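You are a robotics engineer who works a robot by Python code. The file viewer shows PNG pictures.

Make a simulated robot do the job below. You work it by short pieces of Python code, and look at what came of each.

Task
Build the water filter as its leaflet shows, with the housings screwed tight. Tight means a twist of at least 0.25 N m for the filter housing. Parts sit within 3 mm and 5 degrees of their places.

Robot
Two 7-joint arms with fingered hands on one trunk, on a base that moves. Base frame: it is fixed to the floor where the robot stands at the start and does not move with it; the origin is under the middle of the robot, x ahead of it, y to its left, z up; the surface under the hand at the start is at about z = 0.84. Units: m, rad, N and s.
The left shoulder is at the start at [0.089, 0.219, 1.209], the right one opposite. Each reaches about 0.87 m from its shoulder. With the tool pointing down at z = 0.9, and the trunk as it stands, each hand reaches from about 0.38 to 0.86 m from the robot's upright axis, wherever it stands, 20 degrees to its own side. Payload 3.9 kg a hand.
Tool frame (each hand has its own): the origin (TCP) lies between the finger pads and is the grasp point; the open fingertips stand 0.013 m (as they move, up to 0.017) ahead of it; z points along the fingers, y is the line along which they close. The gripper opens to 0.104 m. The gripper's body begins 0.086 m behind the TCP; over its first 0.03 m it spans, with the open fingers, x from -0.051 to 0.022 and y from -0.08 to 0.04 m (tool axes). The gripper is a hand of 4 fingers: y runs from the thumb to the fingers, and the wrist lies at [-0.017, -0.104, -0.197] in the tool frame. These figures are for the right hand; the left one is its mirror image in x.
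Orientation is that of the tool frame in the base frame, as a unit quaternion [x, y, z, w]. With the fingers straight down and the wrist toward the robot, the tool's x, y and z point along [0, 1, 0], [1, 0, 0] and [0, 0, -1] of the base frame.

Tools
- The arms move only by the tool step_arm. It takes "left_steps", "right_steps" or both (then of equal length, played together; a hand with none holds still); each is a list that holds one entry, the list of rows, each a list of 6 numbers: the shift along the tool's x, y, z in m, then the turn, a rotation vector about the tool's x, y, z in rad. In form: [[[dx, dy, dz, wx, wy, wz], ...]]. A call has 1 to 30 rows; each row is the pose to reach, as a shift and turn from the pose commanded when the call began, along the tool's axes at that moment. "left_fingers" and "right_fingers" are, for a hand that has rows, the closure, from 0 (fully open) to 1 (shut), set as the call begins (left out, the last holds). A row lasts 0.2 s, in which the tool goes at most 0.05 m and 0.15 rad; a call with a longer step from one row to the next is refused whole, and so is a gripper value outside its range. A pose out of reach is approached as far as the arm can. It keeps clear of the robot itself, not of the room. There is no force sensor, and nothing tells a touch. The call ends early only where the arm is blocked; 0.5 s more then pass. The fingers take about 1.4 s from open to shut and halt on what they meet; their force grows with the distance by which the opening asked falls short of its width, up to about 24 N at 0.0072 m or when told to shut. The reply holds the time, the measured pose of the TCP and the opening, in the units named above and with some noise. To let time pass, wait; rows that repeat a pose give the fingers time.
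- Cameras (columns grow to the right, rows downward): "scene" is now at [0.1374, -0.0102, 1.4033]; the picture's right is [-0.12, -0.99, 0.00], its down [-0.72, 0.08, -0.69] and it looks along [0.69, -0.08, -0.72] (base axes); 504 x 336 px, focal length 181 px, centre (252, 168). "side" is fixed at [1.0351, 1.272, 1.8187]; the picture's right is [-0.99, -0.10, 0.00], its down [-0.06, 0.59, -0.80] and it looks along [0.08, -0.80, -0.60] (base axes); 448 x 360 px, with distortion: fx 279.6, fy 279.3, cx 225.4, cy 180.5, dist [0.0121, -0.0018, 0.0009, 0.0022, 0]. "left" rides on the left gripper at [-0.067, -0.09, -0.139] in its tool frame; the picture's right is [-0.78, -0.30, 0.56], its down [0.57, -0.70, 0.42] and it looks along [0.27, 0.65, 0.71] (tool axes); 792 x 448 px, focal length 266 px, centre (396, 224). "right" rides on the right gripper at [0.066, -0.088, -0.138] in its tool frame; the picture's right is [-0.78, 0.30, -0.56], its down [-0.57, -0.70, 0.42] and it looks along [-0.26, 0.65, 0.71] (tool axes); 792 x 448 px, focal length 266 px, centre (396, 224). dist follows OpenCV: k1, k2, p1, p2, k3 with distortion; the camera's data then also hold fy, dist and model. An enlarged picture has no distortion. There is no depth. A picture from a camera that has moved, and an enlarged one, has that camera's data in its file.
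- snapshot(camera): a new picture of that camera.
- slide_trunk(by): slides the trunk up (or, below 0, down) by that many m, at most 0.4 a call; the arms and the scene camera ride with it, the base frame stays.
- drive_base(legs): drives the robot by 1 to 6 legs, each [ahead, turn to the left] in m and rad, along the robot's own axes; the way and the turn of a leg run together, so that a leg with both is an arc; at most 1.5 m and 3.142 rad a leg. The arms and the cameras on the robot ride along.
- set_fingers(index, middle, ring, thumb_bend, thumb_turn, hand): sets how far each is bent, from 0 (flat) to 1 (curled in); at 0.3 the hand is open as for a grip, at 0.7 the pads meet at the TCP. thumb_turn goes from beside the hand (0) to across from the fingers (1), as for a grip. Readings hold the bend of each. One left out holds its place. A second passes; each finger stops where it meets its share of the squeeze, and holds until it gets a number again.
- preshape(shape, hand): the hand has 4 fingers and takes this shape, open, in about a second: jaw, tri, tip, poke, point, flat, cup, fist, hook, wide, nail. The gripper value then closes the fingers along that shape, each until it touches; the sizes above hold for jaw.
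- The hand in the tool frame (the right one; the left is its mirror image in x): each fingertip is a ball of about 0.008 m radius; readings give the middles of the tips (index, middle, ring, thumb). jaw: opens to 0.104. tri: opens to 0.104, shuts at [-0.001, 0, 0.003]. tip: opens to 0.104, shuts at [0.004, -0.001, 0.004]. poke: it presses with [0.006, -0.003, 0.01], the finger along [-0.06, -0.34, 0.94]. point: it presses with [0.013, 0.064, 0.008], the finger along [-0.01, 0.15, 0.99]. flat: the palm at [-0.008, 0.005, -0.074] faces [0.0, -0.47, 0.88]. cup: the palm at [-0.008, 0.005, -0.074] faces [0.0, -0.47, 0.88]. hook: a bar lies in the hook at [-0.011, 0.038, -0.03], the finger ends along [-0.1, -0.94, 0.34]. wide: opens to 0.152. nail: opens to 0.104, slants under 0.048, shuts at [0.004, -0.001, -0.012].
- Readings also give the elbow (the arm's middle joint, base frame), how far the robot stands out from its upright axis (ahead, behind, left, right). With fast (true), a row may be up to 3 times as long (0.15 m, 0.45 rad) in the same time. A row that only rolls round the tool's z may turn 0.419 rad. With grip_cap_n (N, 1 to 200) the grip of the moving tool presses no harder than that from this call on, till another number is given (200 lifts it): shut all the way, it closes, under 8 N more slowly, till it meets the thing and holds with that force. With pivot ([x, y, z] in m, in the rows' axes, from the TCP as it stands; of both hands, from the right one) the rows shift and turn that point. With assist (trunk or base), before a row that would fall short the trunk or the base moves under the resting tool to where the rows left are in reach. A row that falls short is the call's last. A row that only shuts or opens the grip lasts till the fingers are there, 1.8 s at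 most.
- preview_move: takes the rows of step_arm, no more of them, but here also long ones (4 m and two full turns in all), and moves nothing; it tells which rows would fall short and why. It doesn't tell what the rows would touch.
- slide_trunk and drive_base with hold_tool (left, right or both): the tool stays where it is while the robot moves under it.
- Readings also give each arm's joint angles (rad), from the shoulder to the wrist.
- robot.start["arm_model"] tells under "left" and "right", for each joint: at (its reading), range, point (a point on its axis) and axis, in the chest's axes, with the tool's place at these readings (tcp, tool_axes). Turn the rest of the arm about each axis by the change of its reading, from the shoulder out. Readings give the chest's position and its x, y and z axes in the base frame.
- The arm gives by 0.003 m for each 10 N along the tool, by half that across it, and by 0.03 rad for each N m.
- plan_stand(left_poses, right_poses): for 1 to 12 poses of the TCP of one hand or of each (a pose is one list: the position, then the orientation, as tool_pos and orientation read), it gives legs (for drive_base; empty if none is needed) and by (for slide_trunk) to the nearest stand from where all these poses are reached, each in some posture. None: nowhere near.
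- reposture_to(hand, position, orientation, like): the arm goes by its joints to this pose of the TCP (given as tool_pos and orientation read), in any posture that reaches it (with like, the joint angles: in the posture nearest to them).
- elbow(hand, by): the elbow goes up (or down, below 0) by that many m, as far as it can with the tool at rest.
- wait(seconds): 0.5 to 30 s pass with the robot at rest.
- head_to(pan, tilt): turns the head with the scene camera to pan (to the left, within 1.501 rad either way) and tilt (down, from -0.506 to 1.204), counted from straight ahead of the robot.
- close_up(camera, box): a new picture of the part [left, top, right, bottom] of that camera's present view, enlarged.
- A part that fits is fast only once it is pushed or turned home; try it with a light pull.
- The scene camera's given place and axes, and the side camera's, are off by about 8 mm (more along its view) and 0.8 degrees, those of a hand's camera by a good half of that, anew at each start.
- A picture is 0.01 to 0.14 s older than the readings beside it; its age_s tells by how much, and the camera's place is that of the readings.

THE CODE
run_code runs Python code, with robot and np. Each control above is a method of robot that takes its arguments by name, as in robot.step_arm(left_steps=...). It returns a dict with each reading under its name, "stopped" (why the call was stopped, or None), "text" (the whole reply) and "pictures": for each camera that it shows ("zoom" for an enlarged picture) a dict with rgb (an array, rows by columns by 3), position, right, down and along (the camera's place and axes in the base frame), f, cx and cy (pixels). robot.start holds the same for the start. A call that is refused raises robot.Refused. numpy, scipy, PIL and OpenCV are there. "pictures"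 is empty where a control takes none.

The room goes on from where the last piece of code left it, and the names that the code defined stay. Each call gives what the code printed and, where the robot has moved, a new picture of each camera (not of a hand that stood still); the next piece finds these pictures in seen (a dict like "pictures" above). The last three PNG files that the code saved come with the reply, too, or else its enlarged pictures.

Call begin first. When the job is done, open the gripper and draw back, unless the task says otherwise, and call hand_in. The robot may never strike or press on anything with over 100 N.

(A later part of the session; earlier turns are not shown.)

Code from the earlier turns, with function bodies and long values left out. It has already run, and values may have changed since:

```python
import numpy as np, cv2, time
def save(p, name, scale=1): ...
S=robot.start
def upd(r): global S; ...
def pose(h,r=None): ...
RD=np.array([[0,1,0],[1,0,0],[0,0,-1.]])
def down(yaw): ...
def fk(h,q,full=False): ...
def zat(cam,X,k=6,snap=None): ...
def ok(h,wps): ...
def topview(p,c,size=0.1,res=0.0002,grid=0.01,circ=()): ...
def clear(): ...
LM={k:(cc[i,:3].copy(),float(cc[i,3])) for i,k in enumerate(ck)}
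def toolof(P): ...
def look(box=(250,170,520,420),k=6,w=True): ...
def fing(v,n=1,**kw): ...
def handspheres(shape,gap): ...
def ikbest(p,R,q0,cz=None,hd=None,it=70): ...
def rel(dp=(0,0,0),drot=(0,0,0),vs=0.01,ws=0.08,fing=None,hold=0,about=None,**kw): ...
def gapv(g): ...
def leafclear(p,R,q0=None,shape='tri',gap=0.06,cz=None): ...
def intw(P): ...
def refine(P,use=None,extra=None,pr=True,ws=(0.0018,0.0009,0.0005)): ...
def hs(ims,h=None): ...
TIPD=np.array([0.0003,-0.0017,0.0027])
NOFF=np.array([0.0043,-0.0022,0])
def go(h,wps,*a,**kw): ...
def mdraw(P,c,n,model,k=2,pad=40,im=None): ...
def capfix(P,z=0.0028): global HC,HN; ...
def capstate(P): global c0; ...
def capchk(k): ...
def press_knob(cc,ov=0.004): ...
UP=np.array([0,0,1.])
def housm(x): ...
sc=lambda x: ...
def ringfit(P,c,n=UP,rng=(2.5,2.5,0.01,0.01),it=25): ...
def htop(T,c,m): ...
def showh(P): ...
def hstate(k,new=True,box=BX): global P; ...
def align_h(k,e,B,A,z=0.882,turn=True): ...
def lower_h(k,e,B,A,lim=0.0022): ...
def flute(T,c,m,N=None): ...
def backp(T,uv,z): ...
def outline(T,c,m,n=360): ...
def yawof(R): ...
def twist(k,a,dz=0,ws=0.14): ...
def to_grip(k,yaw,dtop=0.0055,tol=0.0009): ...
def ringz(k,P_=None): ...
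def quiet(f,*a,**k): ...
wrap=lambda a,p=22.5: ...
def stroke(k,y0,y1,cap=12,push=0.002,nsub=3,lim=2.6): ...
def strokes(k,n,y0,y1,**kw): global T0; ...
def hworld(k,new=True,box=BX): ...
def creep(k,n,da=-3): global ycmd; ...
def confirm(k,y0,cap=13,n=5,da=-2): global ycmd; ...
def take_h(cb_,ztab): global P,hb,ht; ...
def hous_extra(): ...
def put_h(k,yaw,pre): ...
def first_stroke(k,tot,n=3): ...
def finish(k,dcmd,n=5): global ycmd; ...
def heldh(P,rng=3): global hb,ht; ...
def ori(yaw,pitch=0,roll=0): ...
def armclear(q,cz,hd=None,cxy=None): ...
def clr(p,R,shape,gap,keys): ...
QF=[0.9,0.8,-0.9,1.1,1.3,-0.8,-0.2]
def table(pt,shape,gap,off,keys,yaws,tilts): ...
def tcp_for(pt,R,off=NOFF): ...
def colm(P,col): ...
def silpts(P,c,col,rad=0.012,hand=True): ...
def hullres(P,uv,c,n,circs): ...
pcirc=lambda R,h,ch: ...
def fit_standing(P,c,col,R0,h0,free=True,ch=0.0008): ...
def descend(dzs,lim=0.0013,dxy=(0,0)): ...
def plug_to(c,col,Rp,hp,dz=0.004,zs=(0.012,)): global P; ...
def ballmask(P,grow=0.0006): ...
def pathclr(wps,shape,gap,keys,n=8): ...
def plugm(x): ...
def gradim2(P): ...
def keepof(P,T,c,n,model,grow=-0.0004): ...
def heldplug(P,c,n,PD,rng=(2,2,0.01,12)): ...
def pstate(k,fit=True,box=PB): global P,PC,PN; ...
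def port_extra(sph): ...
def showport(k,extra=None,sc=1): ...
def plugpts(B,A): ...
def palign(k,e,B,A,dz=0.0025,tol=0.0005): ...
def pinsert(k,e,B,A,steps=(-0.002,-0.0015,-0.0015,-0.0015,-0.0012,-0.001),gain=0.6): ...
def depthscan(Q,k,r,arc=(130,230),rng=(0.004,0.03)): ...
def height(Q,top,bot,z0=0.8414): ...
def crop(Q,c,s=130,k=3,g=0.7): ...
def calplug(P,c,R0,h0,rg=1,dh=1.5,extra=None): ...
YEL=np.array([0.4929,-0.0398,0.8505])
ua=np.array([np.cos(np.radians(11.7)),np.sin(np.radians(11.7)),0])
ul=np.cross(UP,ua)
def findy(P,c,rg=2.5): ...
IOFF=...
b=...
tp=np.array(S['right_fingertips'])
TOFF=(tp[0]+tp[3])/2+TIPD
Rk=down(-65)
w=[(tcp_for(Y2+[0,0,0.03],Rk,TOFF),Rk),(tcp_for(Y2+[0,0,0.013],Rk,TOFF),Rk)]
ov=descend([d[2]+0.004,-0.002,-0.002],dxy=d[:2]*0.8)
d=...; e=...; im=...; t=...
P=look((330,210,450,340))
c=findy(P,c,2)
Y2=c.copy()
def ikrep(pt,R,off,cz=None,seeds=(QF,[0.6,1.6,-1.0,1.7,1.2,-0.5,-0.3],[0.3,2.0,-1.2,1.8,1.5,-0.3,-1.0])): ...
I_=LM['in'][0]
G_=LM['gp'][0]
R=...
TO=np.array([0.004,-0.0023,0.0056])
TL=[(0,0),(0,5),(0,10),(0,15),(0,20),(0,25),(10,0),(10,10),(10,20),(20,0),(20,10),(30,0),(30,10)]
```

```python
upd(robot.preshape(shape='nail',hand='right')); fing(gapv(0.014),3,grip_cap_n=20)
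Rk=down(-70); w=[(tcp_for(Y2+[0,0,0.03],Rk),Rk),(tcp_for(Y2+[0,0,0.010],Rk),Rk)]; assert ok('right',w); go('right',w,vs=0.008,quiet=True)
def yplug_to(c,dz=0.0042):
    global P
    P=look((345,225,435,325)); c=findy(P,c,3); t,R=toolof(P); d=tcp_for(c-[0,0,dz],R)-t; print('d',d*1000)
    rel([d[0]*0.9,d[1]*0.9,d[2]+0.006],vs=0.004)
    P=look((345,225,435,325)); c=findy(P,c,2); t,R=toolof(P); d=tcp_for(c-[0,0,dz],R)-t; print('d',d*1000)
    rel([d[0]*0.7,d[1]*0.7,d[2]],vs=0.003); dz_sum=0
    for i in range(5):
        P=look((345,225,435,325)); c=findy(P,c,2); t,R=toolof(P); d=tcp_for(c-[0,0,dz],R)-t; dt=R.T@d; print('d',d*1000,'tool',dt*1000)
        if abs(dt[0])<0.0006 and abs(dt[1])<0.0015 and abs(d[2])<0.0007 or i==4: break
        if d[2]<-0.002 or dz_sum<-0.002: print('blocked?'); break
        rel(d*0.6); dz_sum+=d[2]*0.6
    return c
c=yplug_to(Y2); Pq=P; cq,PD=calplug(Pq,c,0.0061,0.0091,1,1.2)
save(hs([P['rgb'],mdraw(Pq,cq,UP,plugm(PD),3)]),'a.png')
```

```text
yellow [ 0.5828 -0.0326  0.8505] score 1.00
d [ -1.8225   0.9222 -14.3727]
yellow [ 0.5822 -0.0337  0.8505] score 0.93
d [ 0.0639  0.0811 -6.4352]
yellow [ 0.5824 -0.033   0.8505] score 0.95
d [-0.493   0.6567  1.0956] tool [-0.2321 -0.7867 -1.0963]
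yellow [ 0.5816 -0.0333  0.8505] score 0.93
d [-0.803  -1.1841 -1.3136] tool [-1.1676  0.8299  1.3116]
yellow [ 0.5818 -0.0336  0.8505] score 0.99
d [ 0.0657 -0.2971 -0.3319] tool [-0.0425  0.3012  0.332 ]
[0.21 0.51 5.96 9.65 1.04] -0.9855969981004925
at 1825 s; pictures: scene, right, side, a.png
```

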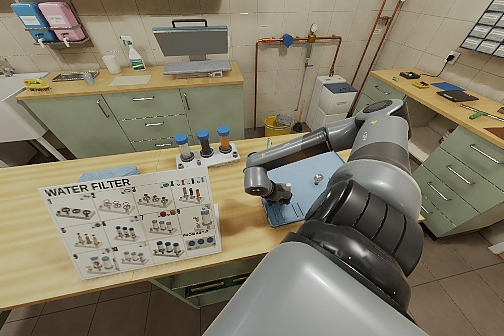

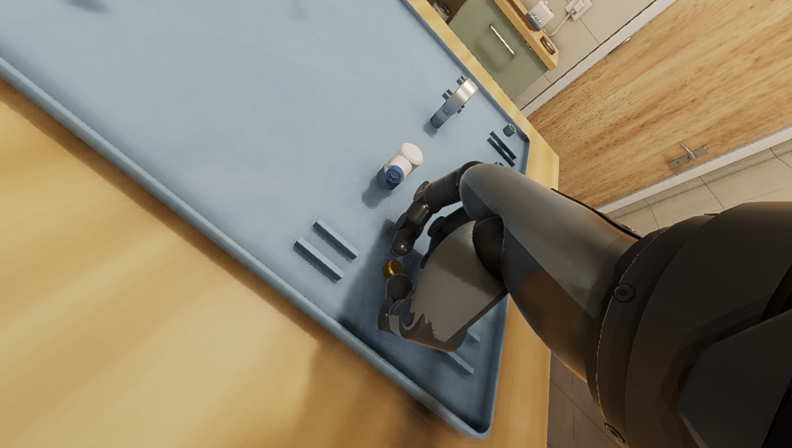

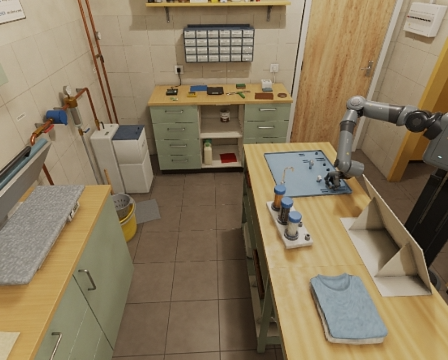

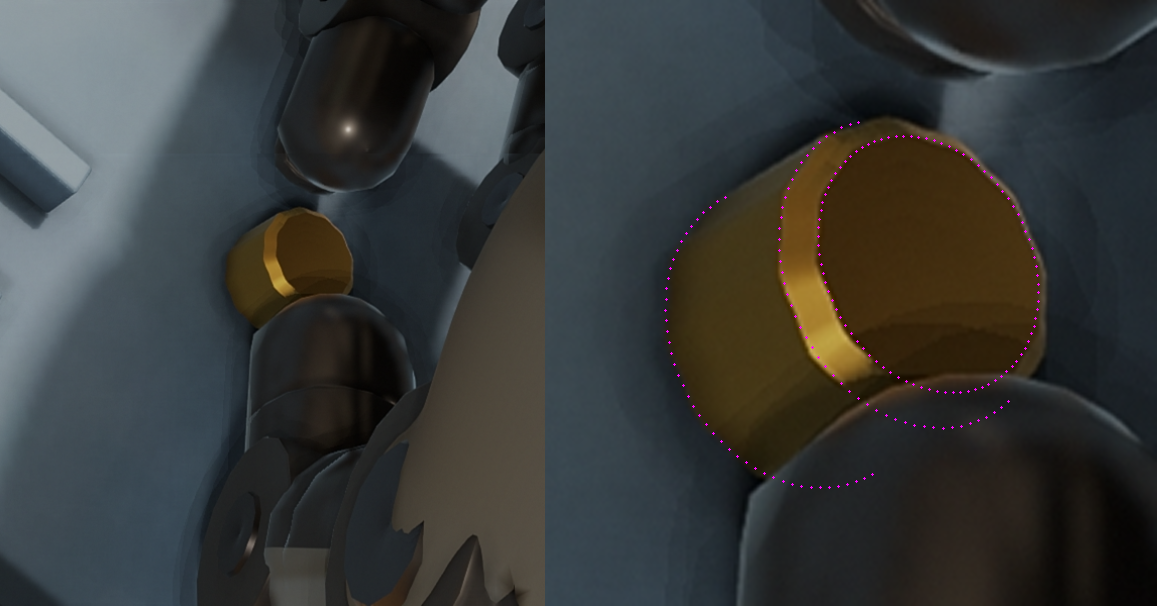

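```python
PD=(0.0060,0.0095,0.00104); YD=PD; t,R=toolof(Pq); z_in=0.8414+PD[1]-t[2]; print(z_in)
fing(1.0,3,grip_cap_n=3); print(S['right_finger_gap'],S['right_fingertips'])
P=look((345,225,435,325)); PC,PN=heldplug(P,np.array([-0.0035,0.0043,z_in]),UP,PD,rng=(2.5,2,0.01,10)); im=[mdraw(intw(P),PC,PN,plugm(PD),3)]
rel([0,0,0.004],vs=0.002); P=look((345,225,435,325)); PC,PN=heldplug(P,PC,PN,PD,rng=(1.5,1.5,0.01,10)); im+=[mdraw(intw(P),PC,PN,plugm(PD),3)]; print(S['right_finger_gap'])
upd(robot.wait(seconds=2)); P=look((345,225,435,325)); PC,PN=heldplug(P,PC,PN,PD,rng=(1.5,1.5,0.01,10)); im+=[mdraw(intw(P),PC,PN,plugm(PD),3)]; print(S['right_finger_gap'])
Y3=np.array([0.735,0.12,0.839+PD[1]]); Rk=down(0)
w=[((0.585,-0.03,0.885),down(-65)),((0.66,0.0,0.885),down(-35)),((0.72,0.07,0.885),down(-10)),(tcp_for(Y3+[0,0,0.015],Rk),Rk)]
pathclr(w+[(tcp_for(Y3-[0,0,0.004],Rk),Rk)],'nail',0.006,['s2','s3','out','riser','spout','spout2','elbow']); print(ok('right',w+[(tcp_for(Y3-[0,0,0.004],Rk),Rk)]))
q=S['right_joint angles']
for p,R in w:
    r=ikbest(p,R,q,it=3); q=r[0]; print(q.round(2),'%.2f'%r[1],armclear(q,S['chest position'][2])[0],leafclear(p,R))
save(hs(im),'a.png')
```

```text
0.004277111925823807
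0.0055 [[0.0071, 0.0087, -0.0114], [-0.0115, -0.0035, -0.0507], [-0.0301, -0.0075, -0.0574], [0.0007, -0.0125, -0.0129]]
held plug [-0.0039  0.0043  0.0043] tilt [-2.  -0.4] score 0.92 bottom [-0.0036  0.0044 -0.0052]
held plug [-0.0038  0.0043  0.0043] tilt [-1.5 -2. ] score 0.94 bottom [-0.0036  0.0046 -0.0052]
0.0054
held plug [-0.004   0.0043  0.0043] tilt [-2.9 -2.9] score 0.92 bottom [-0.0035  0.0047 -0.0052]
0.0054
path ['8elbow', '27elbow', '42elbow', '26out', '20out']
True
[ 0.29  1.71 -0.85  2.1  -2.11  1.56 -0.52] 0.41 0.13819605788586134 0.07874762532697868
[ 0.34  1.73 -0.87  2.02 -2.29  1.3  -1.  ] 0.50 0.15617663632754283 0.09672908499727625
[ 0.44  1.62 -0.87  1.84 -2.35  1.08 -1.46] 0.51 0.15094335538025005 0.09138700368746983
[ 0.51  1.48 -0.91  1.7  -2.4   0.99 -1.64] 0.47 0.1462058716841193 0.08657414505976146
at 1831 s; pictures: scene, right, side, a.png
```

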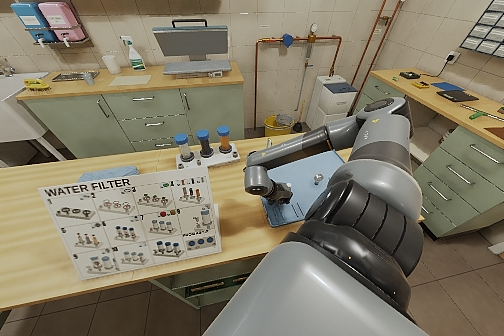

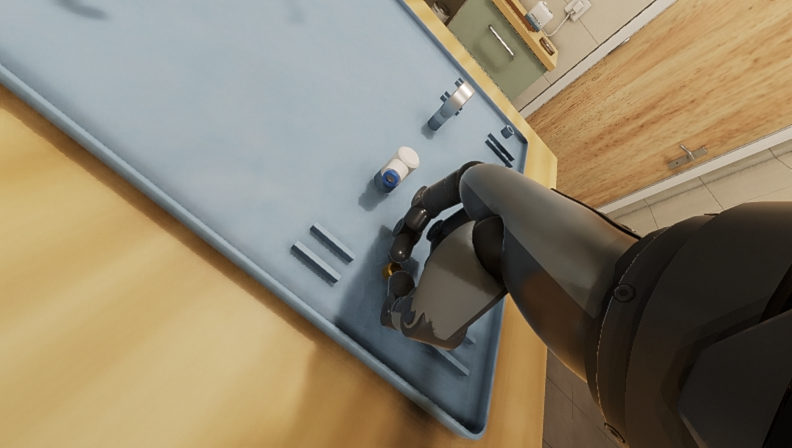

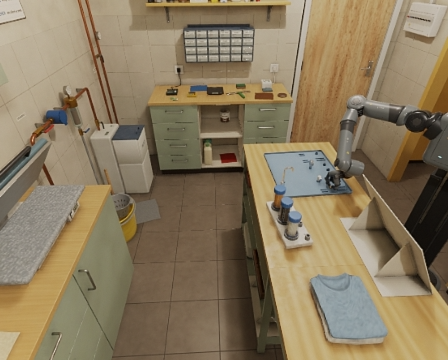

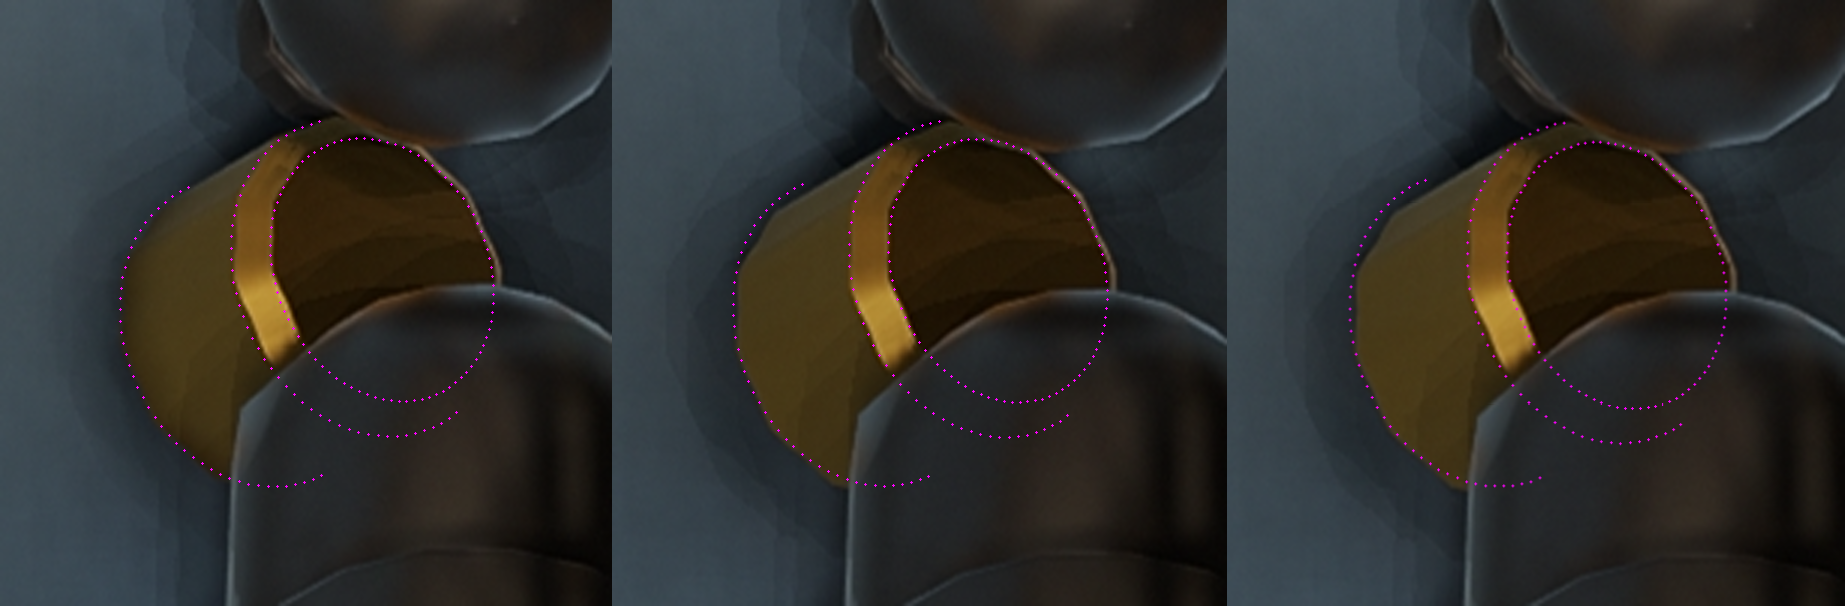

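```python
rel([0,0,0.012],vs=0.006); go('right',w[:3],vs=0.02,ws=0.1,quiet=True); go('right',w[3],vs=0.01,quiet=True); print(clear())
P=look((345,225,435,325)); PC,PN=heldplug(P,PC,PN,PD,rng=(1.5,1.5,0.01,8)); t,R=toolof(P); zb=(t+R@RD@(PC-PN*PD[1]))[2]; print(zb)
ov=descend([0.8425-zb,-0.0015,-0.001,-0.0008],lim=0.0012)
if ov: rel([0,0,ov])
P=look((345,225,435,325)); im=[P['rgb']]; t,R=toolof(P); print('bottom',t+R@RD@(PC-PN*PD[1]))
fing(gapv(0.016),3); rel([0,0,0.012],vs=0.004); P=look((345,225,435,325)); im+=[P['rgb']]; c=findy(P,Y3,3); Y3=c.copy()
rel([0,0,0.05],vs=0.012)
save(hs(im),'a.png')
```

```text
elbow [ 0.526 -0.179  1.231] leaf 0.146 q [0.466, 1.461, -0.846, 1.695, -2.396, 1.004, -1.669]
held plug [-0.0039  0.0043  0.0043] tilt [-1.4 -0.2] score 0.89 bottom [-0.0037  0.0043 -0.0052]
0.8590070779471127
cmd 0.8478 is 0.8482
cmd 0.8463 is 0.8460
cmd 0.8453 is 0.8460
cmd 0.8445 is 0.8442
bottom [0.7342 0.121  0.839 ]
yellow [0.733  0.1222 0.8485] score 0.97
at 1848 s; pictures: scene, right, side, a.png
```

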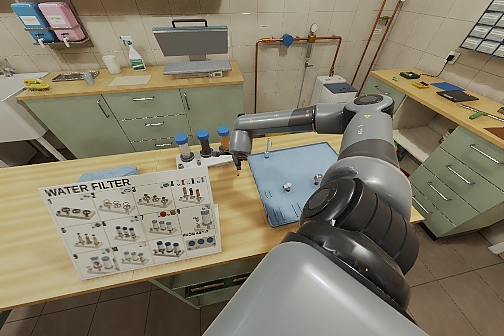

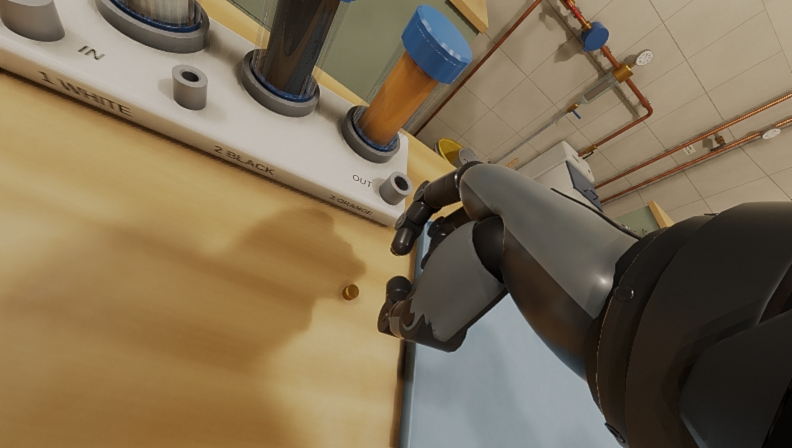

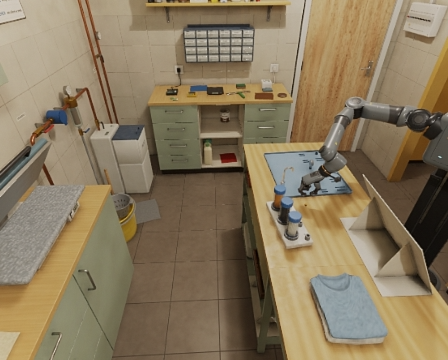

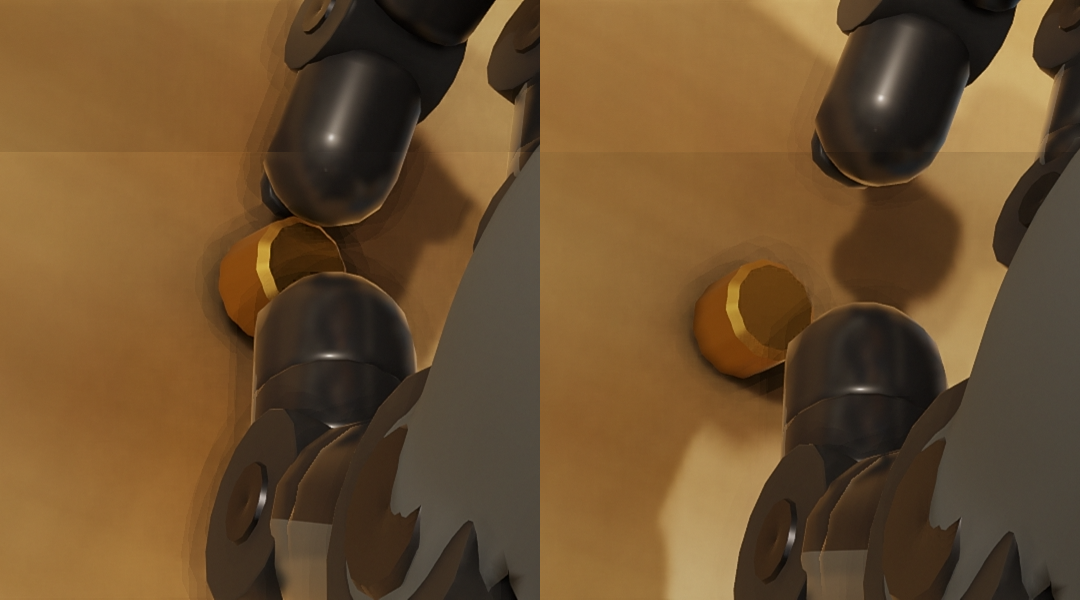

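```python
def fkw(q):
    C=np.array(S['chest axes']).T; c=np.array(S['chest position']); t,Rt,pts,axs=fk('right',q,True); return C@t+c,C@Rt
def jointpath(q0,q1,n=15):
    out=[]
    for s in np.linspace(0,1,n):
        q=np.array(q0)+(np.array(q1)-q0)*s; p,R=fkw(q); Hs=handspheres('nail',0.02); X=p+Hs[:,:3]@R.T
        out.append((leafclear(p,R),(X[:,2]-Hs[:,3]).min(),*p))
    o=np.array(out); return 'leaf %.2f minz %.3f x %.2f..%.2f y %.2f..%.2f'%(o[:,0].min(),o[:,1].min(),o[:,2].min(),o[:,2].max(),o[:,3].min(),o[:,3].max())
q=S['right_joint angles']
for p,o in (((0.74,-0.12,1.08),(10,0,0)),((0.74,-0.12,1.08),(15,0,15)),((0.74,-0.15,1.08),(10,15,15)),((0.72,-0.2,1.08),(0,15,15))):
    R=ori(*o); r=ikbest(np.array(p),R,[0.4,2.0,-0.9,1.7,-2.0,0.8,-2.0],it=15); print(p,o,r[0].round(2),'%.2f'%r[1], ok('right',[((0.73,0.05,1.02),down(0)),(p,R)]))
    for o2,p2 in (((60,0,15),(0.74,-0.02,1.08)),((80,0,15),(0.73,0.02,1.08))):
        r2=ikbest(np.array(p2),ori(*o2),[0.3,1.7,-0.9,1.8,0.8,-0.4,0.4],it=15); print('    ',o2,r2[0].round(2),jointpath(r[0],r2[0]))
```

```text
(0.74, -0.12, 1.08) (10, 0, 0) [ 1.25  2.48 -1.73  1.86 -1.37  0.6  -2.88] 0.08 True
     (60, 0, 15) [ 0.22  2.52 -1.07  2.13  0.58  0.21  1.11] leaf 0.24 minz 1.080 x 0.74..0.79 y -0.12..-0.02
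     (80, 0, 15) [ 0.92  2.28 -1.24  2.12  2.25 -0.52 -0.84] leaf 0.21 minz 1.080 x 0.73..0.89 y -0.12..0.04
(0.74, -0.12, 1.08) (15, 0, 15) [ 0.89  2.45 -1.41  1.94 -1.6   0.6  -2.7 ] 0.12 True
     (60, 0, 15) [ 0.22  2.52 -1.07  2.13  0.58  0.21  1.11] leaf 0.22 minz 1.079 x 0.72..0.77 y -0.12..0.01
     (80, 0, 15) [ 0.92  2.28 -1.24  2.12  2.25 -0.52 -0.84] leaf 0.21 minz 1.080 x 0.73..0.88 y -0.12..0.09
(0.74, -0.15, 1.08) (10, 15, 15) [ 0.81  2.56 -1.4   2.11 -2.22  0.44 -1.96] 0.00 True
     (60, 0, 15) [ 0.22  2.52 -1.07  2.13  0.58  0.21  1.11] leaf 0.21 minz 1.058 x 0.71..0.75 y -0.15..-0.02
     (80, 0, 15) [ 0.92  2.28 -1.24  2.12  2.25 -0.52 -0.84] leaf 0.21 minz 1.076 x 0.72..0.86 y -0.15..0.08
(0.72, -0.2, 1.08) (0, 15, 15) [ 0.76  2.64 -1.43  2.14 -2.25  0.5  -1.82] -0.07 True
     (60, 0, 15) [ 0.22  2.52 -1.07  2.13  0.58  0.21  1.11] leaf 0.21 minz 1.052 x 0.70..0.74 y -0.20..-0.02
     (80, 0, 15) [ 0.92  2.28 -1.24  2.12  2.25 -0.52 -0.84] leaf 0.21 minz 1.072 x 0.71..0.86 y -0.20..0.06
at 1848 s; pictures: scene, side
```

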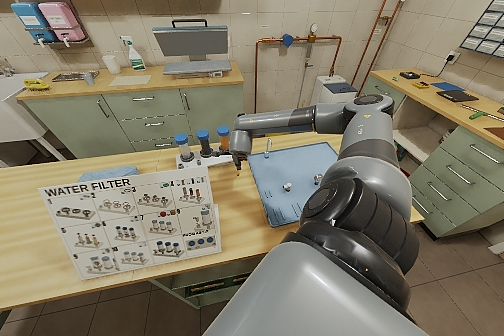

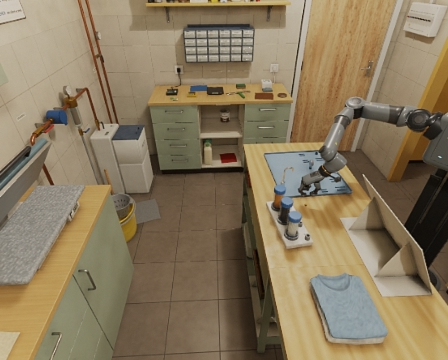

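```python
from scipy.spatial.transform import Rotation as Rot
w=[((0.73,0.09,1.02),down(0)),((0.76,-0.04,1.07),ori(10,0,10))]; assert ok('right',w); go('right',w,vs=0.03,quiet=True); print(clear())
p2=np.array([0.76,0.06,1.06]); R2=ori(75,0,15); r2=ikbest(p2,R2,[0.5,1.8,-0.9,1.8,1.0,-0.4,0.2],it=3); print(r2[0].round(2),r2[3],jointpath(S['right_joint angles'],r2[0]))
r=upd(robot.reposture_to(hand='right',position=[float(x) for x in p2],orientation=[float(x) for x in Rot.from_matrix(R2).as_quat()],like=[float(x) for x in r2[0]]))
print(r['stopped'],pose('right')[0],clear())
```

```text
elbow [ 0.42  -0.224  1.434] leaf 0.313 q [0.461, 2.295, -0.935, 1.857, -1.59, 0.642, -2.377]
[ 0.59  2.14 -0.95  2.05  1.99 -0.42 -0.49] [ 0.4466 -0.23    1.3994] leaf 0.18 minz 1.060 x 0.74..0.87 y -0.04..0.17
None [0.7605 0.0589 1.0596] elbow [ 0.446 -0.229  1.399] leaf 0.319 q [0.602, 2.129, -0.958, 2.049, 1.983, -0.421, -0.487]
at 1855 s; pictures: scene, right, side
```

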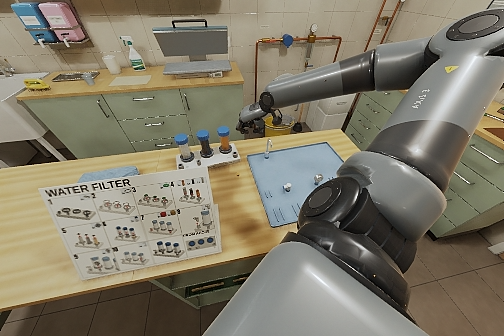

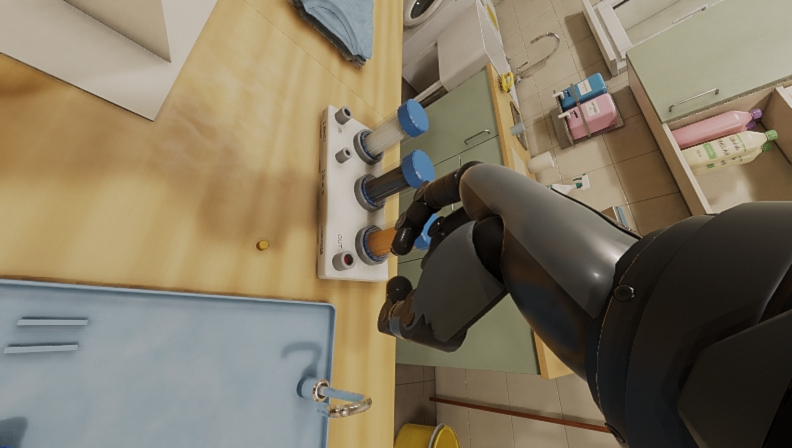

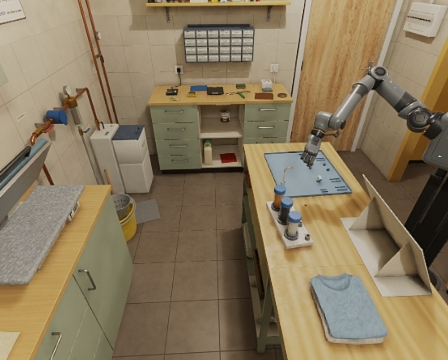

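```python
def pathrep(w,shape,gap,keys=('s1','s2','s3','riser','spout','spout2','gp','out')):
    pathclr(w,shape,gap,keys); q=S['right_joint angles']; p0,R0=pose('right')
    for p,R in w:
        wv=cv2.Rodrigues(R@R0.T)[0].ravel(); lm=9
        for s in np.linspace(0.2,1,5):
            r=ikbest(p0+(np.array(p)-p0)*s,cv2.Rodrigues(wv*s)[0]@R0,q,it=0); q=r[0]; lm=min(lm,armclear(q,S['chest position'][2])[0])
        print(np.round(p,3),q.round(2),'m %.2f leaf %.3f hand %.3f'%(r[1],lm,leafclear(p,R))); p0,R0=np.array(p),R
    return ok('right',w)
RI=ori(95,0,15)
w=[((0.73,0.13,0.98),ori(82,0,15)),((0.735,0.28,0.93),ori(92,0,15)),(tcp_for(I_+[-0.02,-0.005,0.02],RI),RI),(tcp_for(I_+[0,0,0.012],RI),RI)]
assert pathrep(w+[(tcp_for(I_,RI),RI)],'nail',0.014)
go('right',w[:2],vs=0.025,quiet=True); print(clear()); go('right',w[2],vs=0.015,quiet=True); print(clear())
P=look((250,150,470,340),5); Z1=zat('side',I_+[0,0,0.06],6); Z2=zat('scene',I_+[0,0,0.06],5)
save(hs([P['rgb'],Z1['rgb'],Z2['rgb']],480),'a.png')
```

```text
path ['94s3', '48s1', '26s1', '9s1', '9s1']
[0.73 0.13 0.98] [ 0.48  1.87 -0.94  2.07  1.44 -0.35 -0.15] m 0.45 leaf 0.232 hand 0.137
[0.735 0.28  0.93 ] [ 0.7   1.3  -0.97  1.72  1.29 -0.61 -0.29] m 0.79 leaf 0.164 hand 0.083
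[0.748 0.378 0.907] [ 0.88  0.96 -1.03  1.34  1.32 -0.68 -0.44] m 1.17 leaf 0.130 hand 0.117
[0.768 0.383 0.899] [ 0.92  0.89 -1.02  1.2   1.39 -0.68 -0.56] m 1.17 leaf 0.130 hand 0.139
[0.768 0.383 0.887] [ 0.91  0.87 -1.03  1.17  1.4  -0.67 -0.58] m 1.14 leaf 0.127 hand 0.145
elbow [ 0.545 -0.127  1.215] leaf 0.163 q [0.696, 1.299, -0.967, 1.721, 1.283, -0.614, -0.283]
elbow [ 0.55  -0.027  1.177] leaf 0.129 q [0.88, 0.953, -1.023, 1.34, 1.3, -0.684, -0.435]
at 1860 s; pictures: scene, right, side, a.png
```

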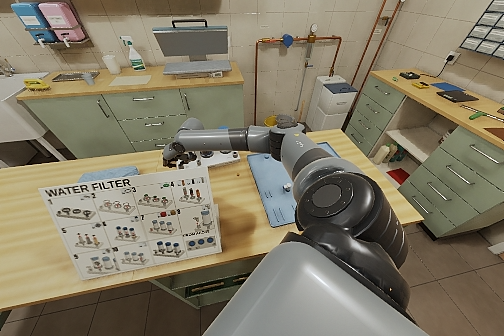

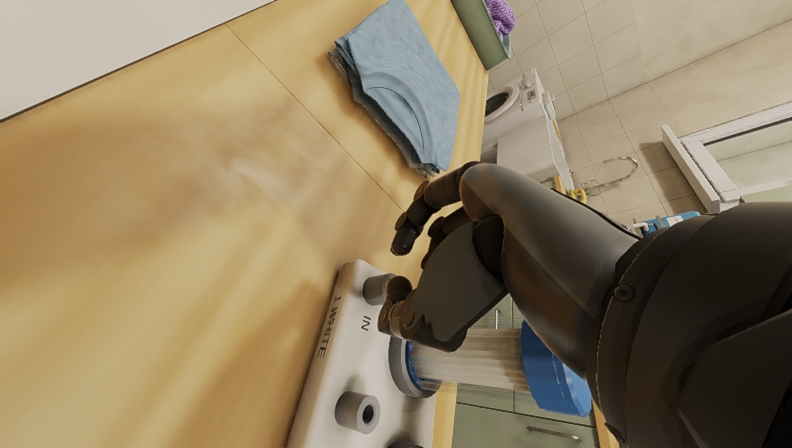

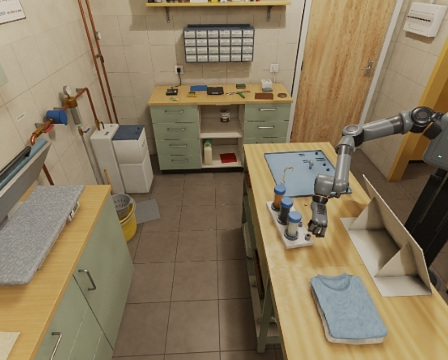

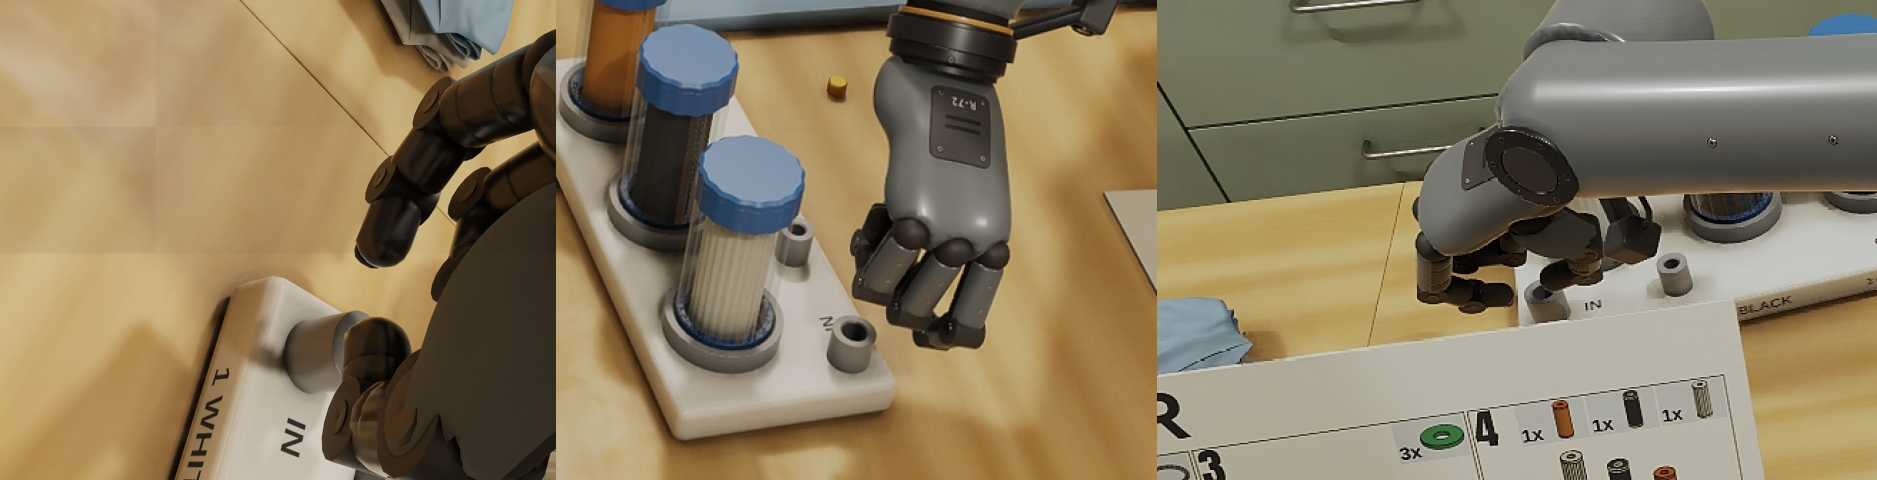

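```python
go('right',w[3],vs=0.005,quiet=True); Z0=zat('side',I_+[0,0,0.06],6)
RI=ori(97,0,9); go('right',[(tcp_for(I_+[0,0,0.006],RI),RI)],vs=0.003,ws=0.03,quiet=True); print(clear())
def port_look(box=(250,200,470,448),sph=[[0,0,-0.1,0.001]],pr=True): return refine(look(box,6),extra=port_extra(sph),pr=pr)
P=port_look(); Z1=zat('side',I_+[0,0,0.06],6); t,R=toolof(P); print((t+R@NOFF-I_)*1000, np.degrees(cv2.Rodrigues(R@RI.T)[0].ravel()))
save(hs([showport('in'),Z0['rgb'],Z1['rgb']],520),'a.png')
```

```text
elbow [0.544 0.017 1.173] leaf 0.129 q [0.951, 0.813, -0.949, 1.019, 1.573, -0.808, -0.778]
refine [-2.4 -0.4  0.8] [0.08 0.1  0.05] [('s1', 35), ('in', 30), ('gp', 48)] inl 0.96
[-1.8054  1.0726  7.7789] [-0.0765 -0.2209  0.4249]
at 1863 s; pictures: scene, right, side, a.png
```

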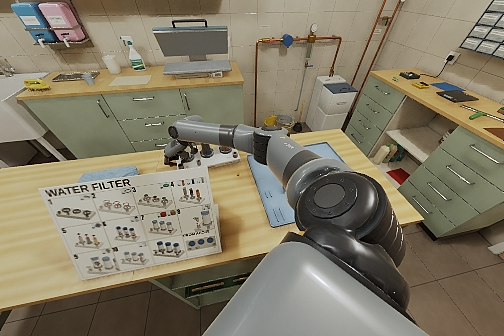

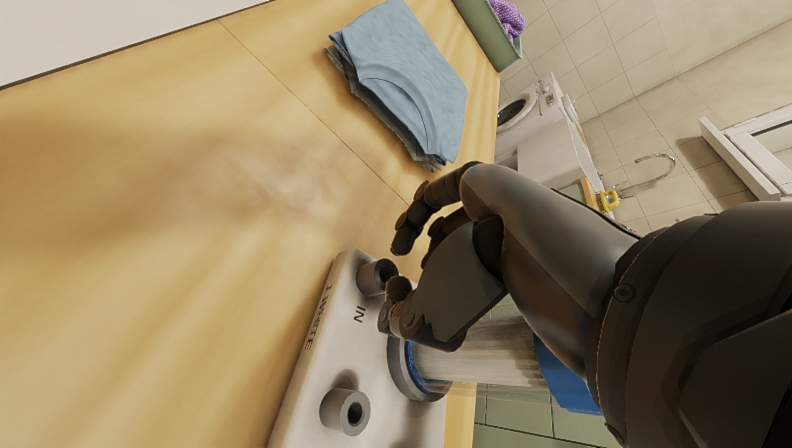

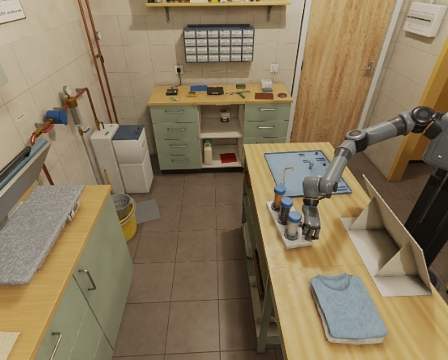

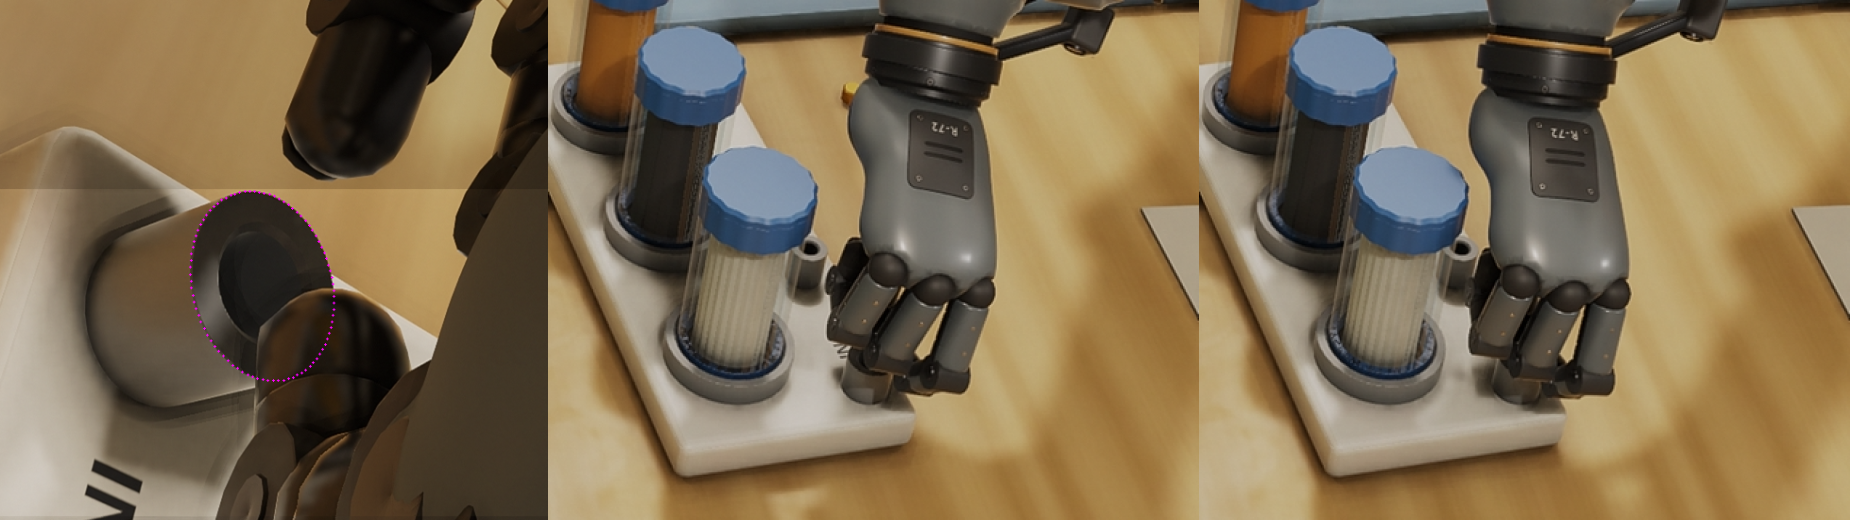

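```python
Rk=ori(80,0,10)
w=[(tcp_for(I_+[-0.025,-0.008,0.03],ori(95,0,12)),ori(95,0,12)),((0.735,0.28,0.93),ori(90,0,12)),(tcp_for(Y3+[0,0.02,0.06],Rk),Rk),(tcp_for(Y3+[0,0,0.025],Rk),Rk)]
assert pathrep(w+[(tcp_for(Y3-[0,0,0.004],Rk),Rk)],'nail',0.016)
go('right',w[:1],vs=0.01,quiet=True); go('right',w[1:3],vs=0.025,quiet=True); go('right',w[3],vs=0.01,quiet=True); print(clear())
fing(gapv(0.014),2)
P0=look((250,60,560,330),6); P=refine(P0,extra=port_extra([[0,0,-0.1,0.001]])); c0_=findy(P0,Y3,4); c=findy(P,Y3,4); print(toolof(P)[0]-toolof(P0)[0])
save(P['rgb'],'a.png',0.6)
```

```text
path ['1s1', '28s1', '45s1', '50out', '44out']
[0.743 0.375 0.917] [ 0.89  0.97 -1.    1.35  1.39 -0.73 -0.47] m 1.16 leaf 0.132 hand 0.111
[0.735 0.28  0.93 ] [ 0.7   1.29 -0.94  1.69  1.34 -0.65 -0.29] m 0.82 leaf 0.144 hand 0.083
[0.738 0.144 0.909] [ 0.41  1.63 -0.91  1.89  1.41 -0.39 -0.19] m 0.63 leaf 0.177 hand 0.143
[0.738 0.124 0.874] [ 0.37  1.6  -0.94  1.84  1.42 -0.32 -0.25] m 0.68 leaf 0.230 hand 0.168
[0.738 0.124 0.845] [ 0.36  1.53 -0.97  1.78  1.37 -0.3  -0.25] m 0.74 leaf 0.245 hand 0.176
right at [0.7396 0.3719 0.9169] err mm [-3.  -2.7 -0.2] deg [-0.19  0.16  0.05] gap 0.0153 t 1864.4
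elbow [ 0.511 -0.204  1.259] leaf 0.245 q [0.386, 1.592, -0.956, 1.827, 1.435, -0.33, -0.26]
refine [-1.3  1.   1. ] [0.01 0.11 0.02] [('s1', 29), ('in', 48), ('gp', 26)] inl 0.88
yellow [0.7351 0.119  0.8485] score 0.96
yellow [0.734  0.1205 0.8485] score 0.96
[-0.0016  0.0011  0.0008]
at 1870 s; pictures: scene, right, side, a.png
```

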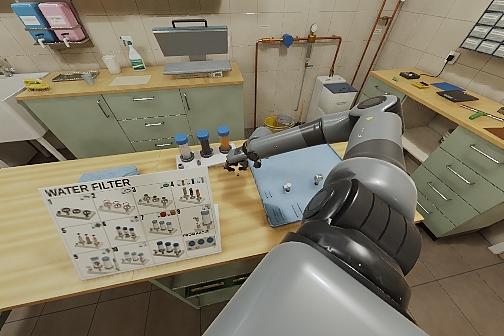

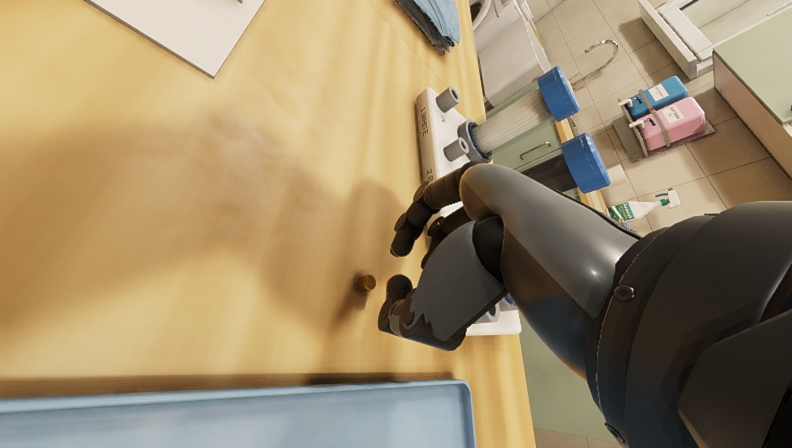

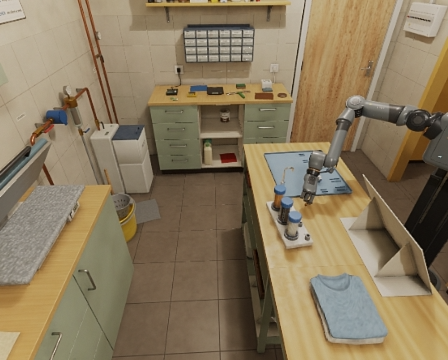

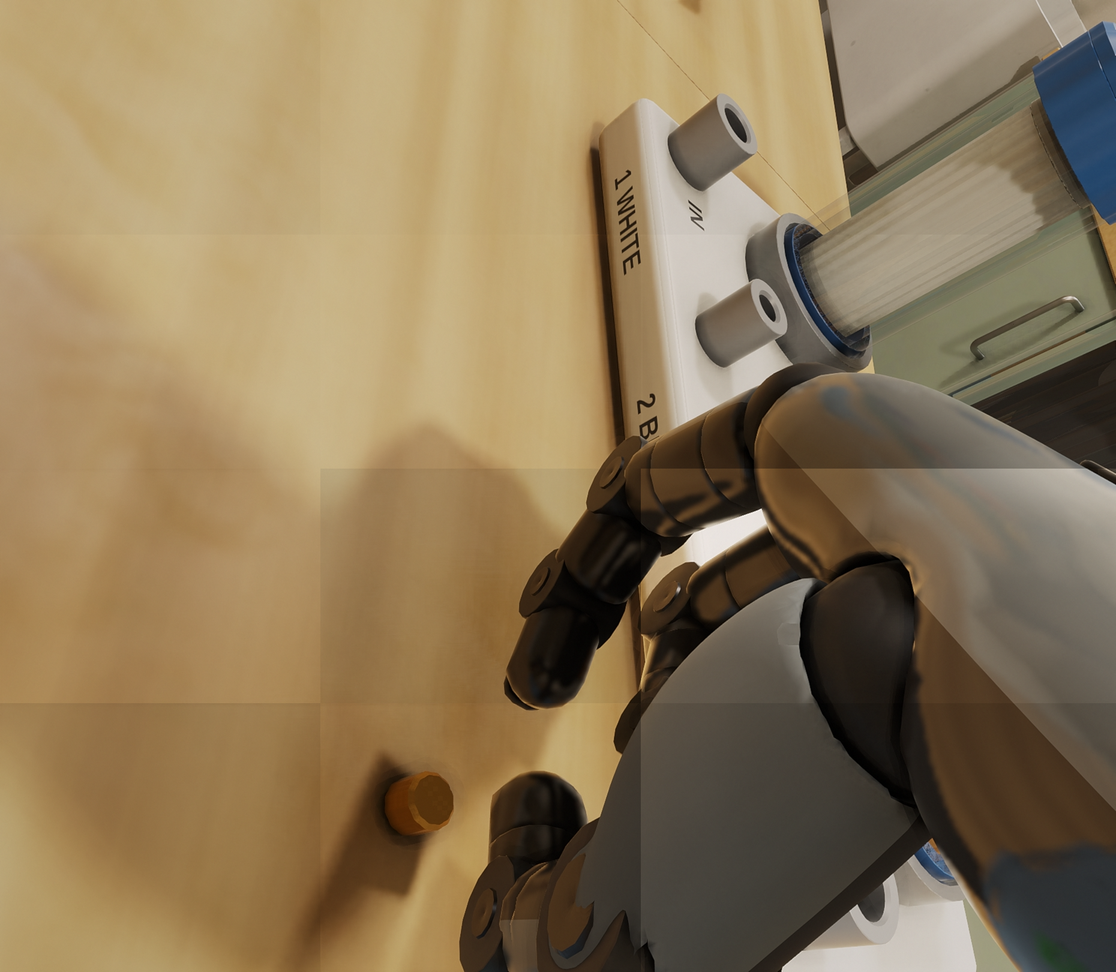

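```python
cy_=np.array([c0_[0]+0.0004,c0_[1]+0.0003,0.8477])
t,R=toolof(P0); rel(tcp_for(cy_+[0,0,0.010],R)-t,vs=0.005)
c=yplug_to(cy_); Pq=P; t,R=toolof(Pq); PCq=RD@R.T@(c-t); PNq=RD@R.T@UP; print('in hand',PCq,np.degrees(PNq[:2]))
cc,nn=heldplug(Pq,PCq,PNq,PD,rng=(2,2,2.5,3)); im=[mdraw(intw(P),PCq,PNq,plugm(PD),3)]
save(hs([P['rgb']]+im),'a.png')
```

```text
yellow [0.7356 0.1188 0.8477] score 0.97
d [ -0.4682  -0.9682 -13.4414]
yellow [0.735  0.119  0.8477] score 0.97
d [-0.1825  0.7345 -6.2268]
yellow [0.7354 0.1198 0.8477] score 0.95
d [ 0.0701  0.5384 -0.7243] tool [0.1461 0.5441 0.7085]
yellow [0.7343 0.1183 0.8477] score 0.91
d [ 0.0299 -0.2279  0.3976] tool [-0.1356 -0.22   -0.3797]
in hand [-0.0024  0.0034  0.0045] [-0.1112 -9.7481]
held plug [-0.0021  0.0032  0.0041] tilt [ -0.3 -10.1] score 0.93 bottom [-0.0021  0.0049 -0.0053]
at 1875 s; pictures: scene, right, side, a.png
```

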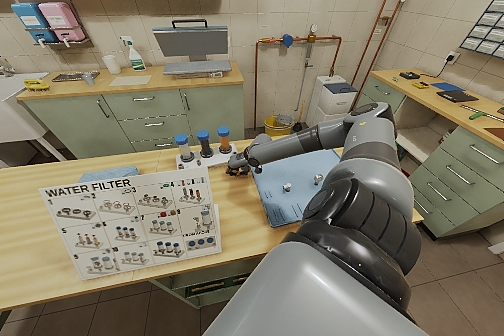

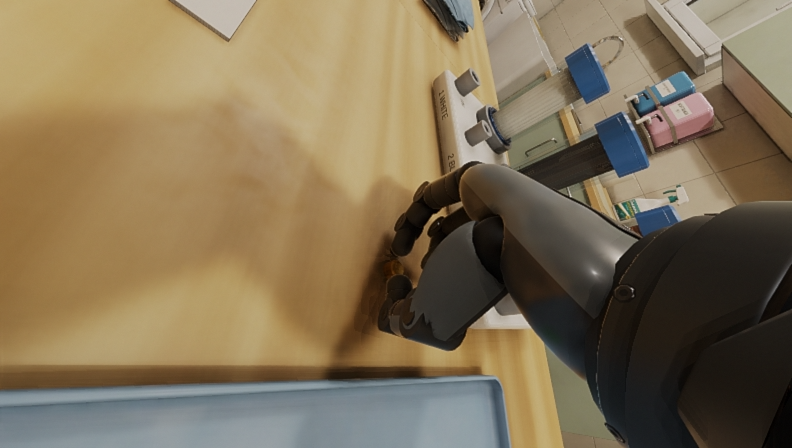

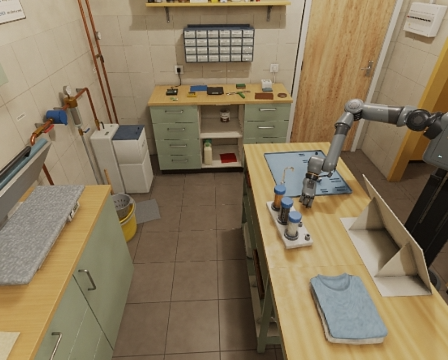

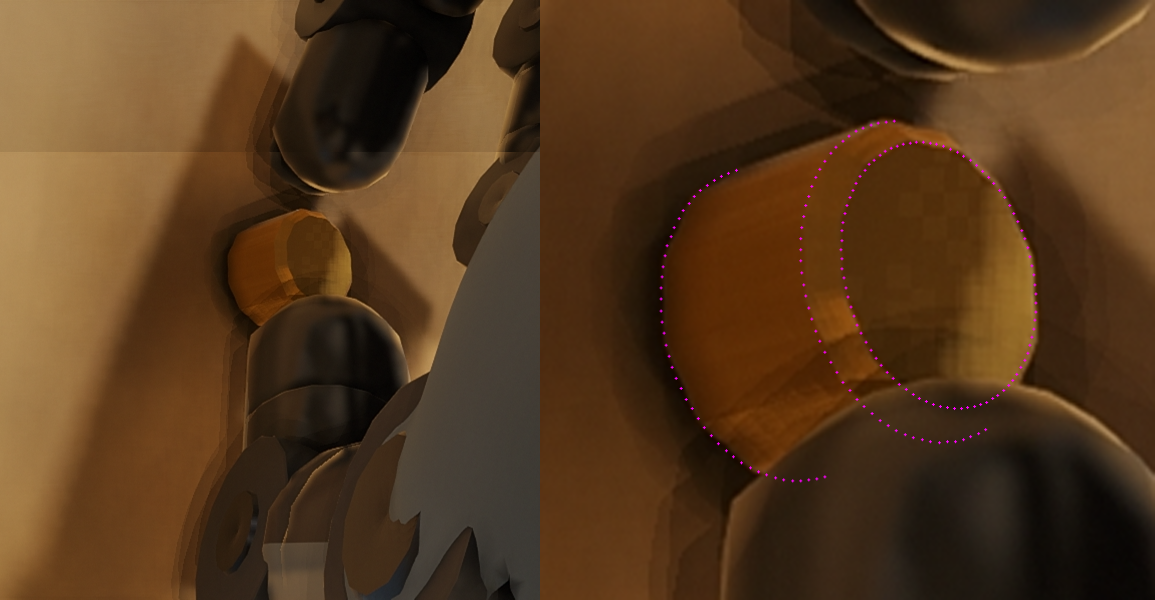

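```python
fing(1.0,3,grip_cap_n=3); print(S['right_finger_gap'],S['right_fingertips'])
P=look((345,225,435,325)); PC,PN=heldplug(P,np.array([-0.0036,0.0034,0.0043]),PNq,PD,rng=(2.5,2,0.01,10)); im=[mdraw(intw(P),PC,PN,plugm(PD),3)]
rel([0,0,0.004],vs=0.002); P=look((345,225,435,325)); PC,PN=heldplug(P,PC,PN,PD,rng=(1.5,1.5,0.01,10)); im+=[mdraw(intw(P),PC,PN,plugm(PD),3)]; print(S['right_finger_gap'])
upd(robot.wait(seconds=4)); P=look((345,225,435,325)); PC,PN=heldplug(P,PC,PN,PD,rng=(1.5,1.5,0.01,10)); im+=[mdraw(intw(P),PC,PN,plugm(PD),3)]; print(S['right_finger_gap'])
save(hs(im,560),'a.png')
```

```text
0.0064 [[0.0081, 0.0092, -0.0122], [-0.0106, -0.0033, -0.0496], [-0.0302, -0.0076, -0.058], [0.0011, -0.0137, -0.0122]]
held plug [-0.0041  0.0032  0.0043] tilt [ 0.  -9.3] score 0.92 bottom [-0.0041  0.0048 -0.0051]
held plug [-0.0041  0.0033  0.0043] tilt [ 0.2 -9.2] score 0.94 bottom [-0.0042  0.0048 -0.0051]
0.0065
held plug [-0.0054  0.0032  0.0043] tilt [ -4.1 -10.5] score 0.91 bottom [-0.0047  0.0049 -0.005 ]
0.005
at 1882 s; pictures: scene, right, side, a.png
```

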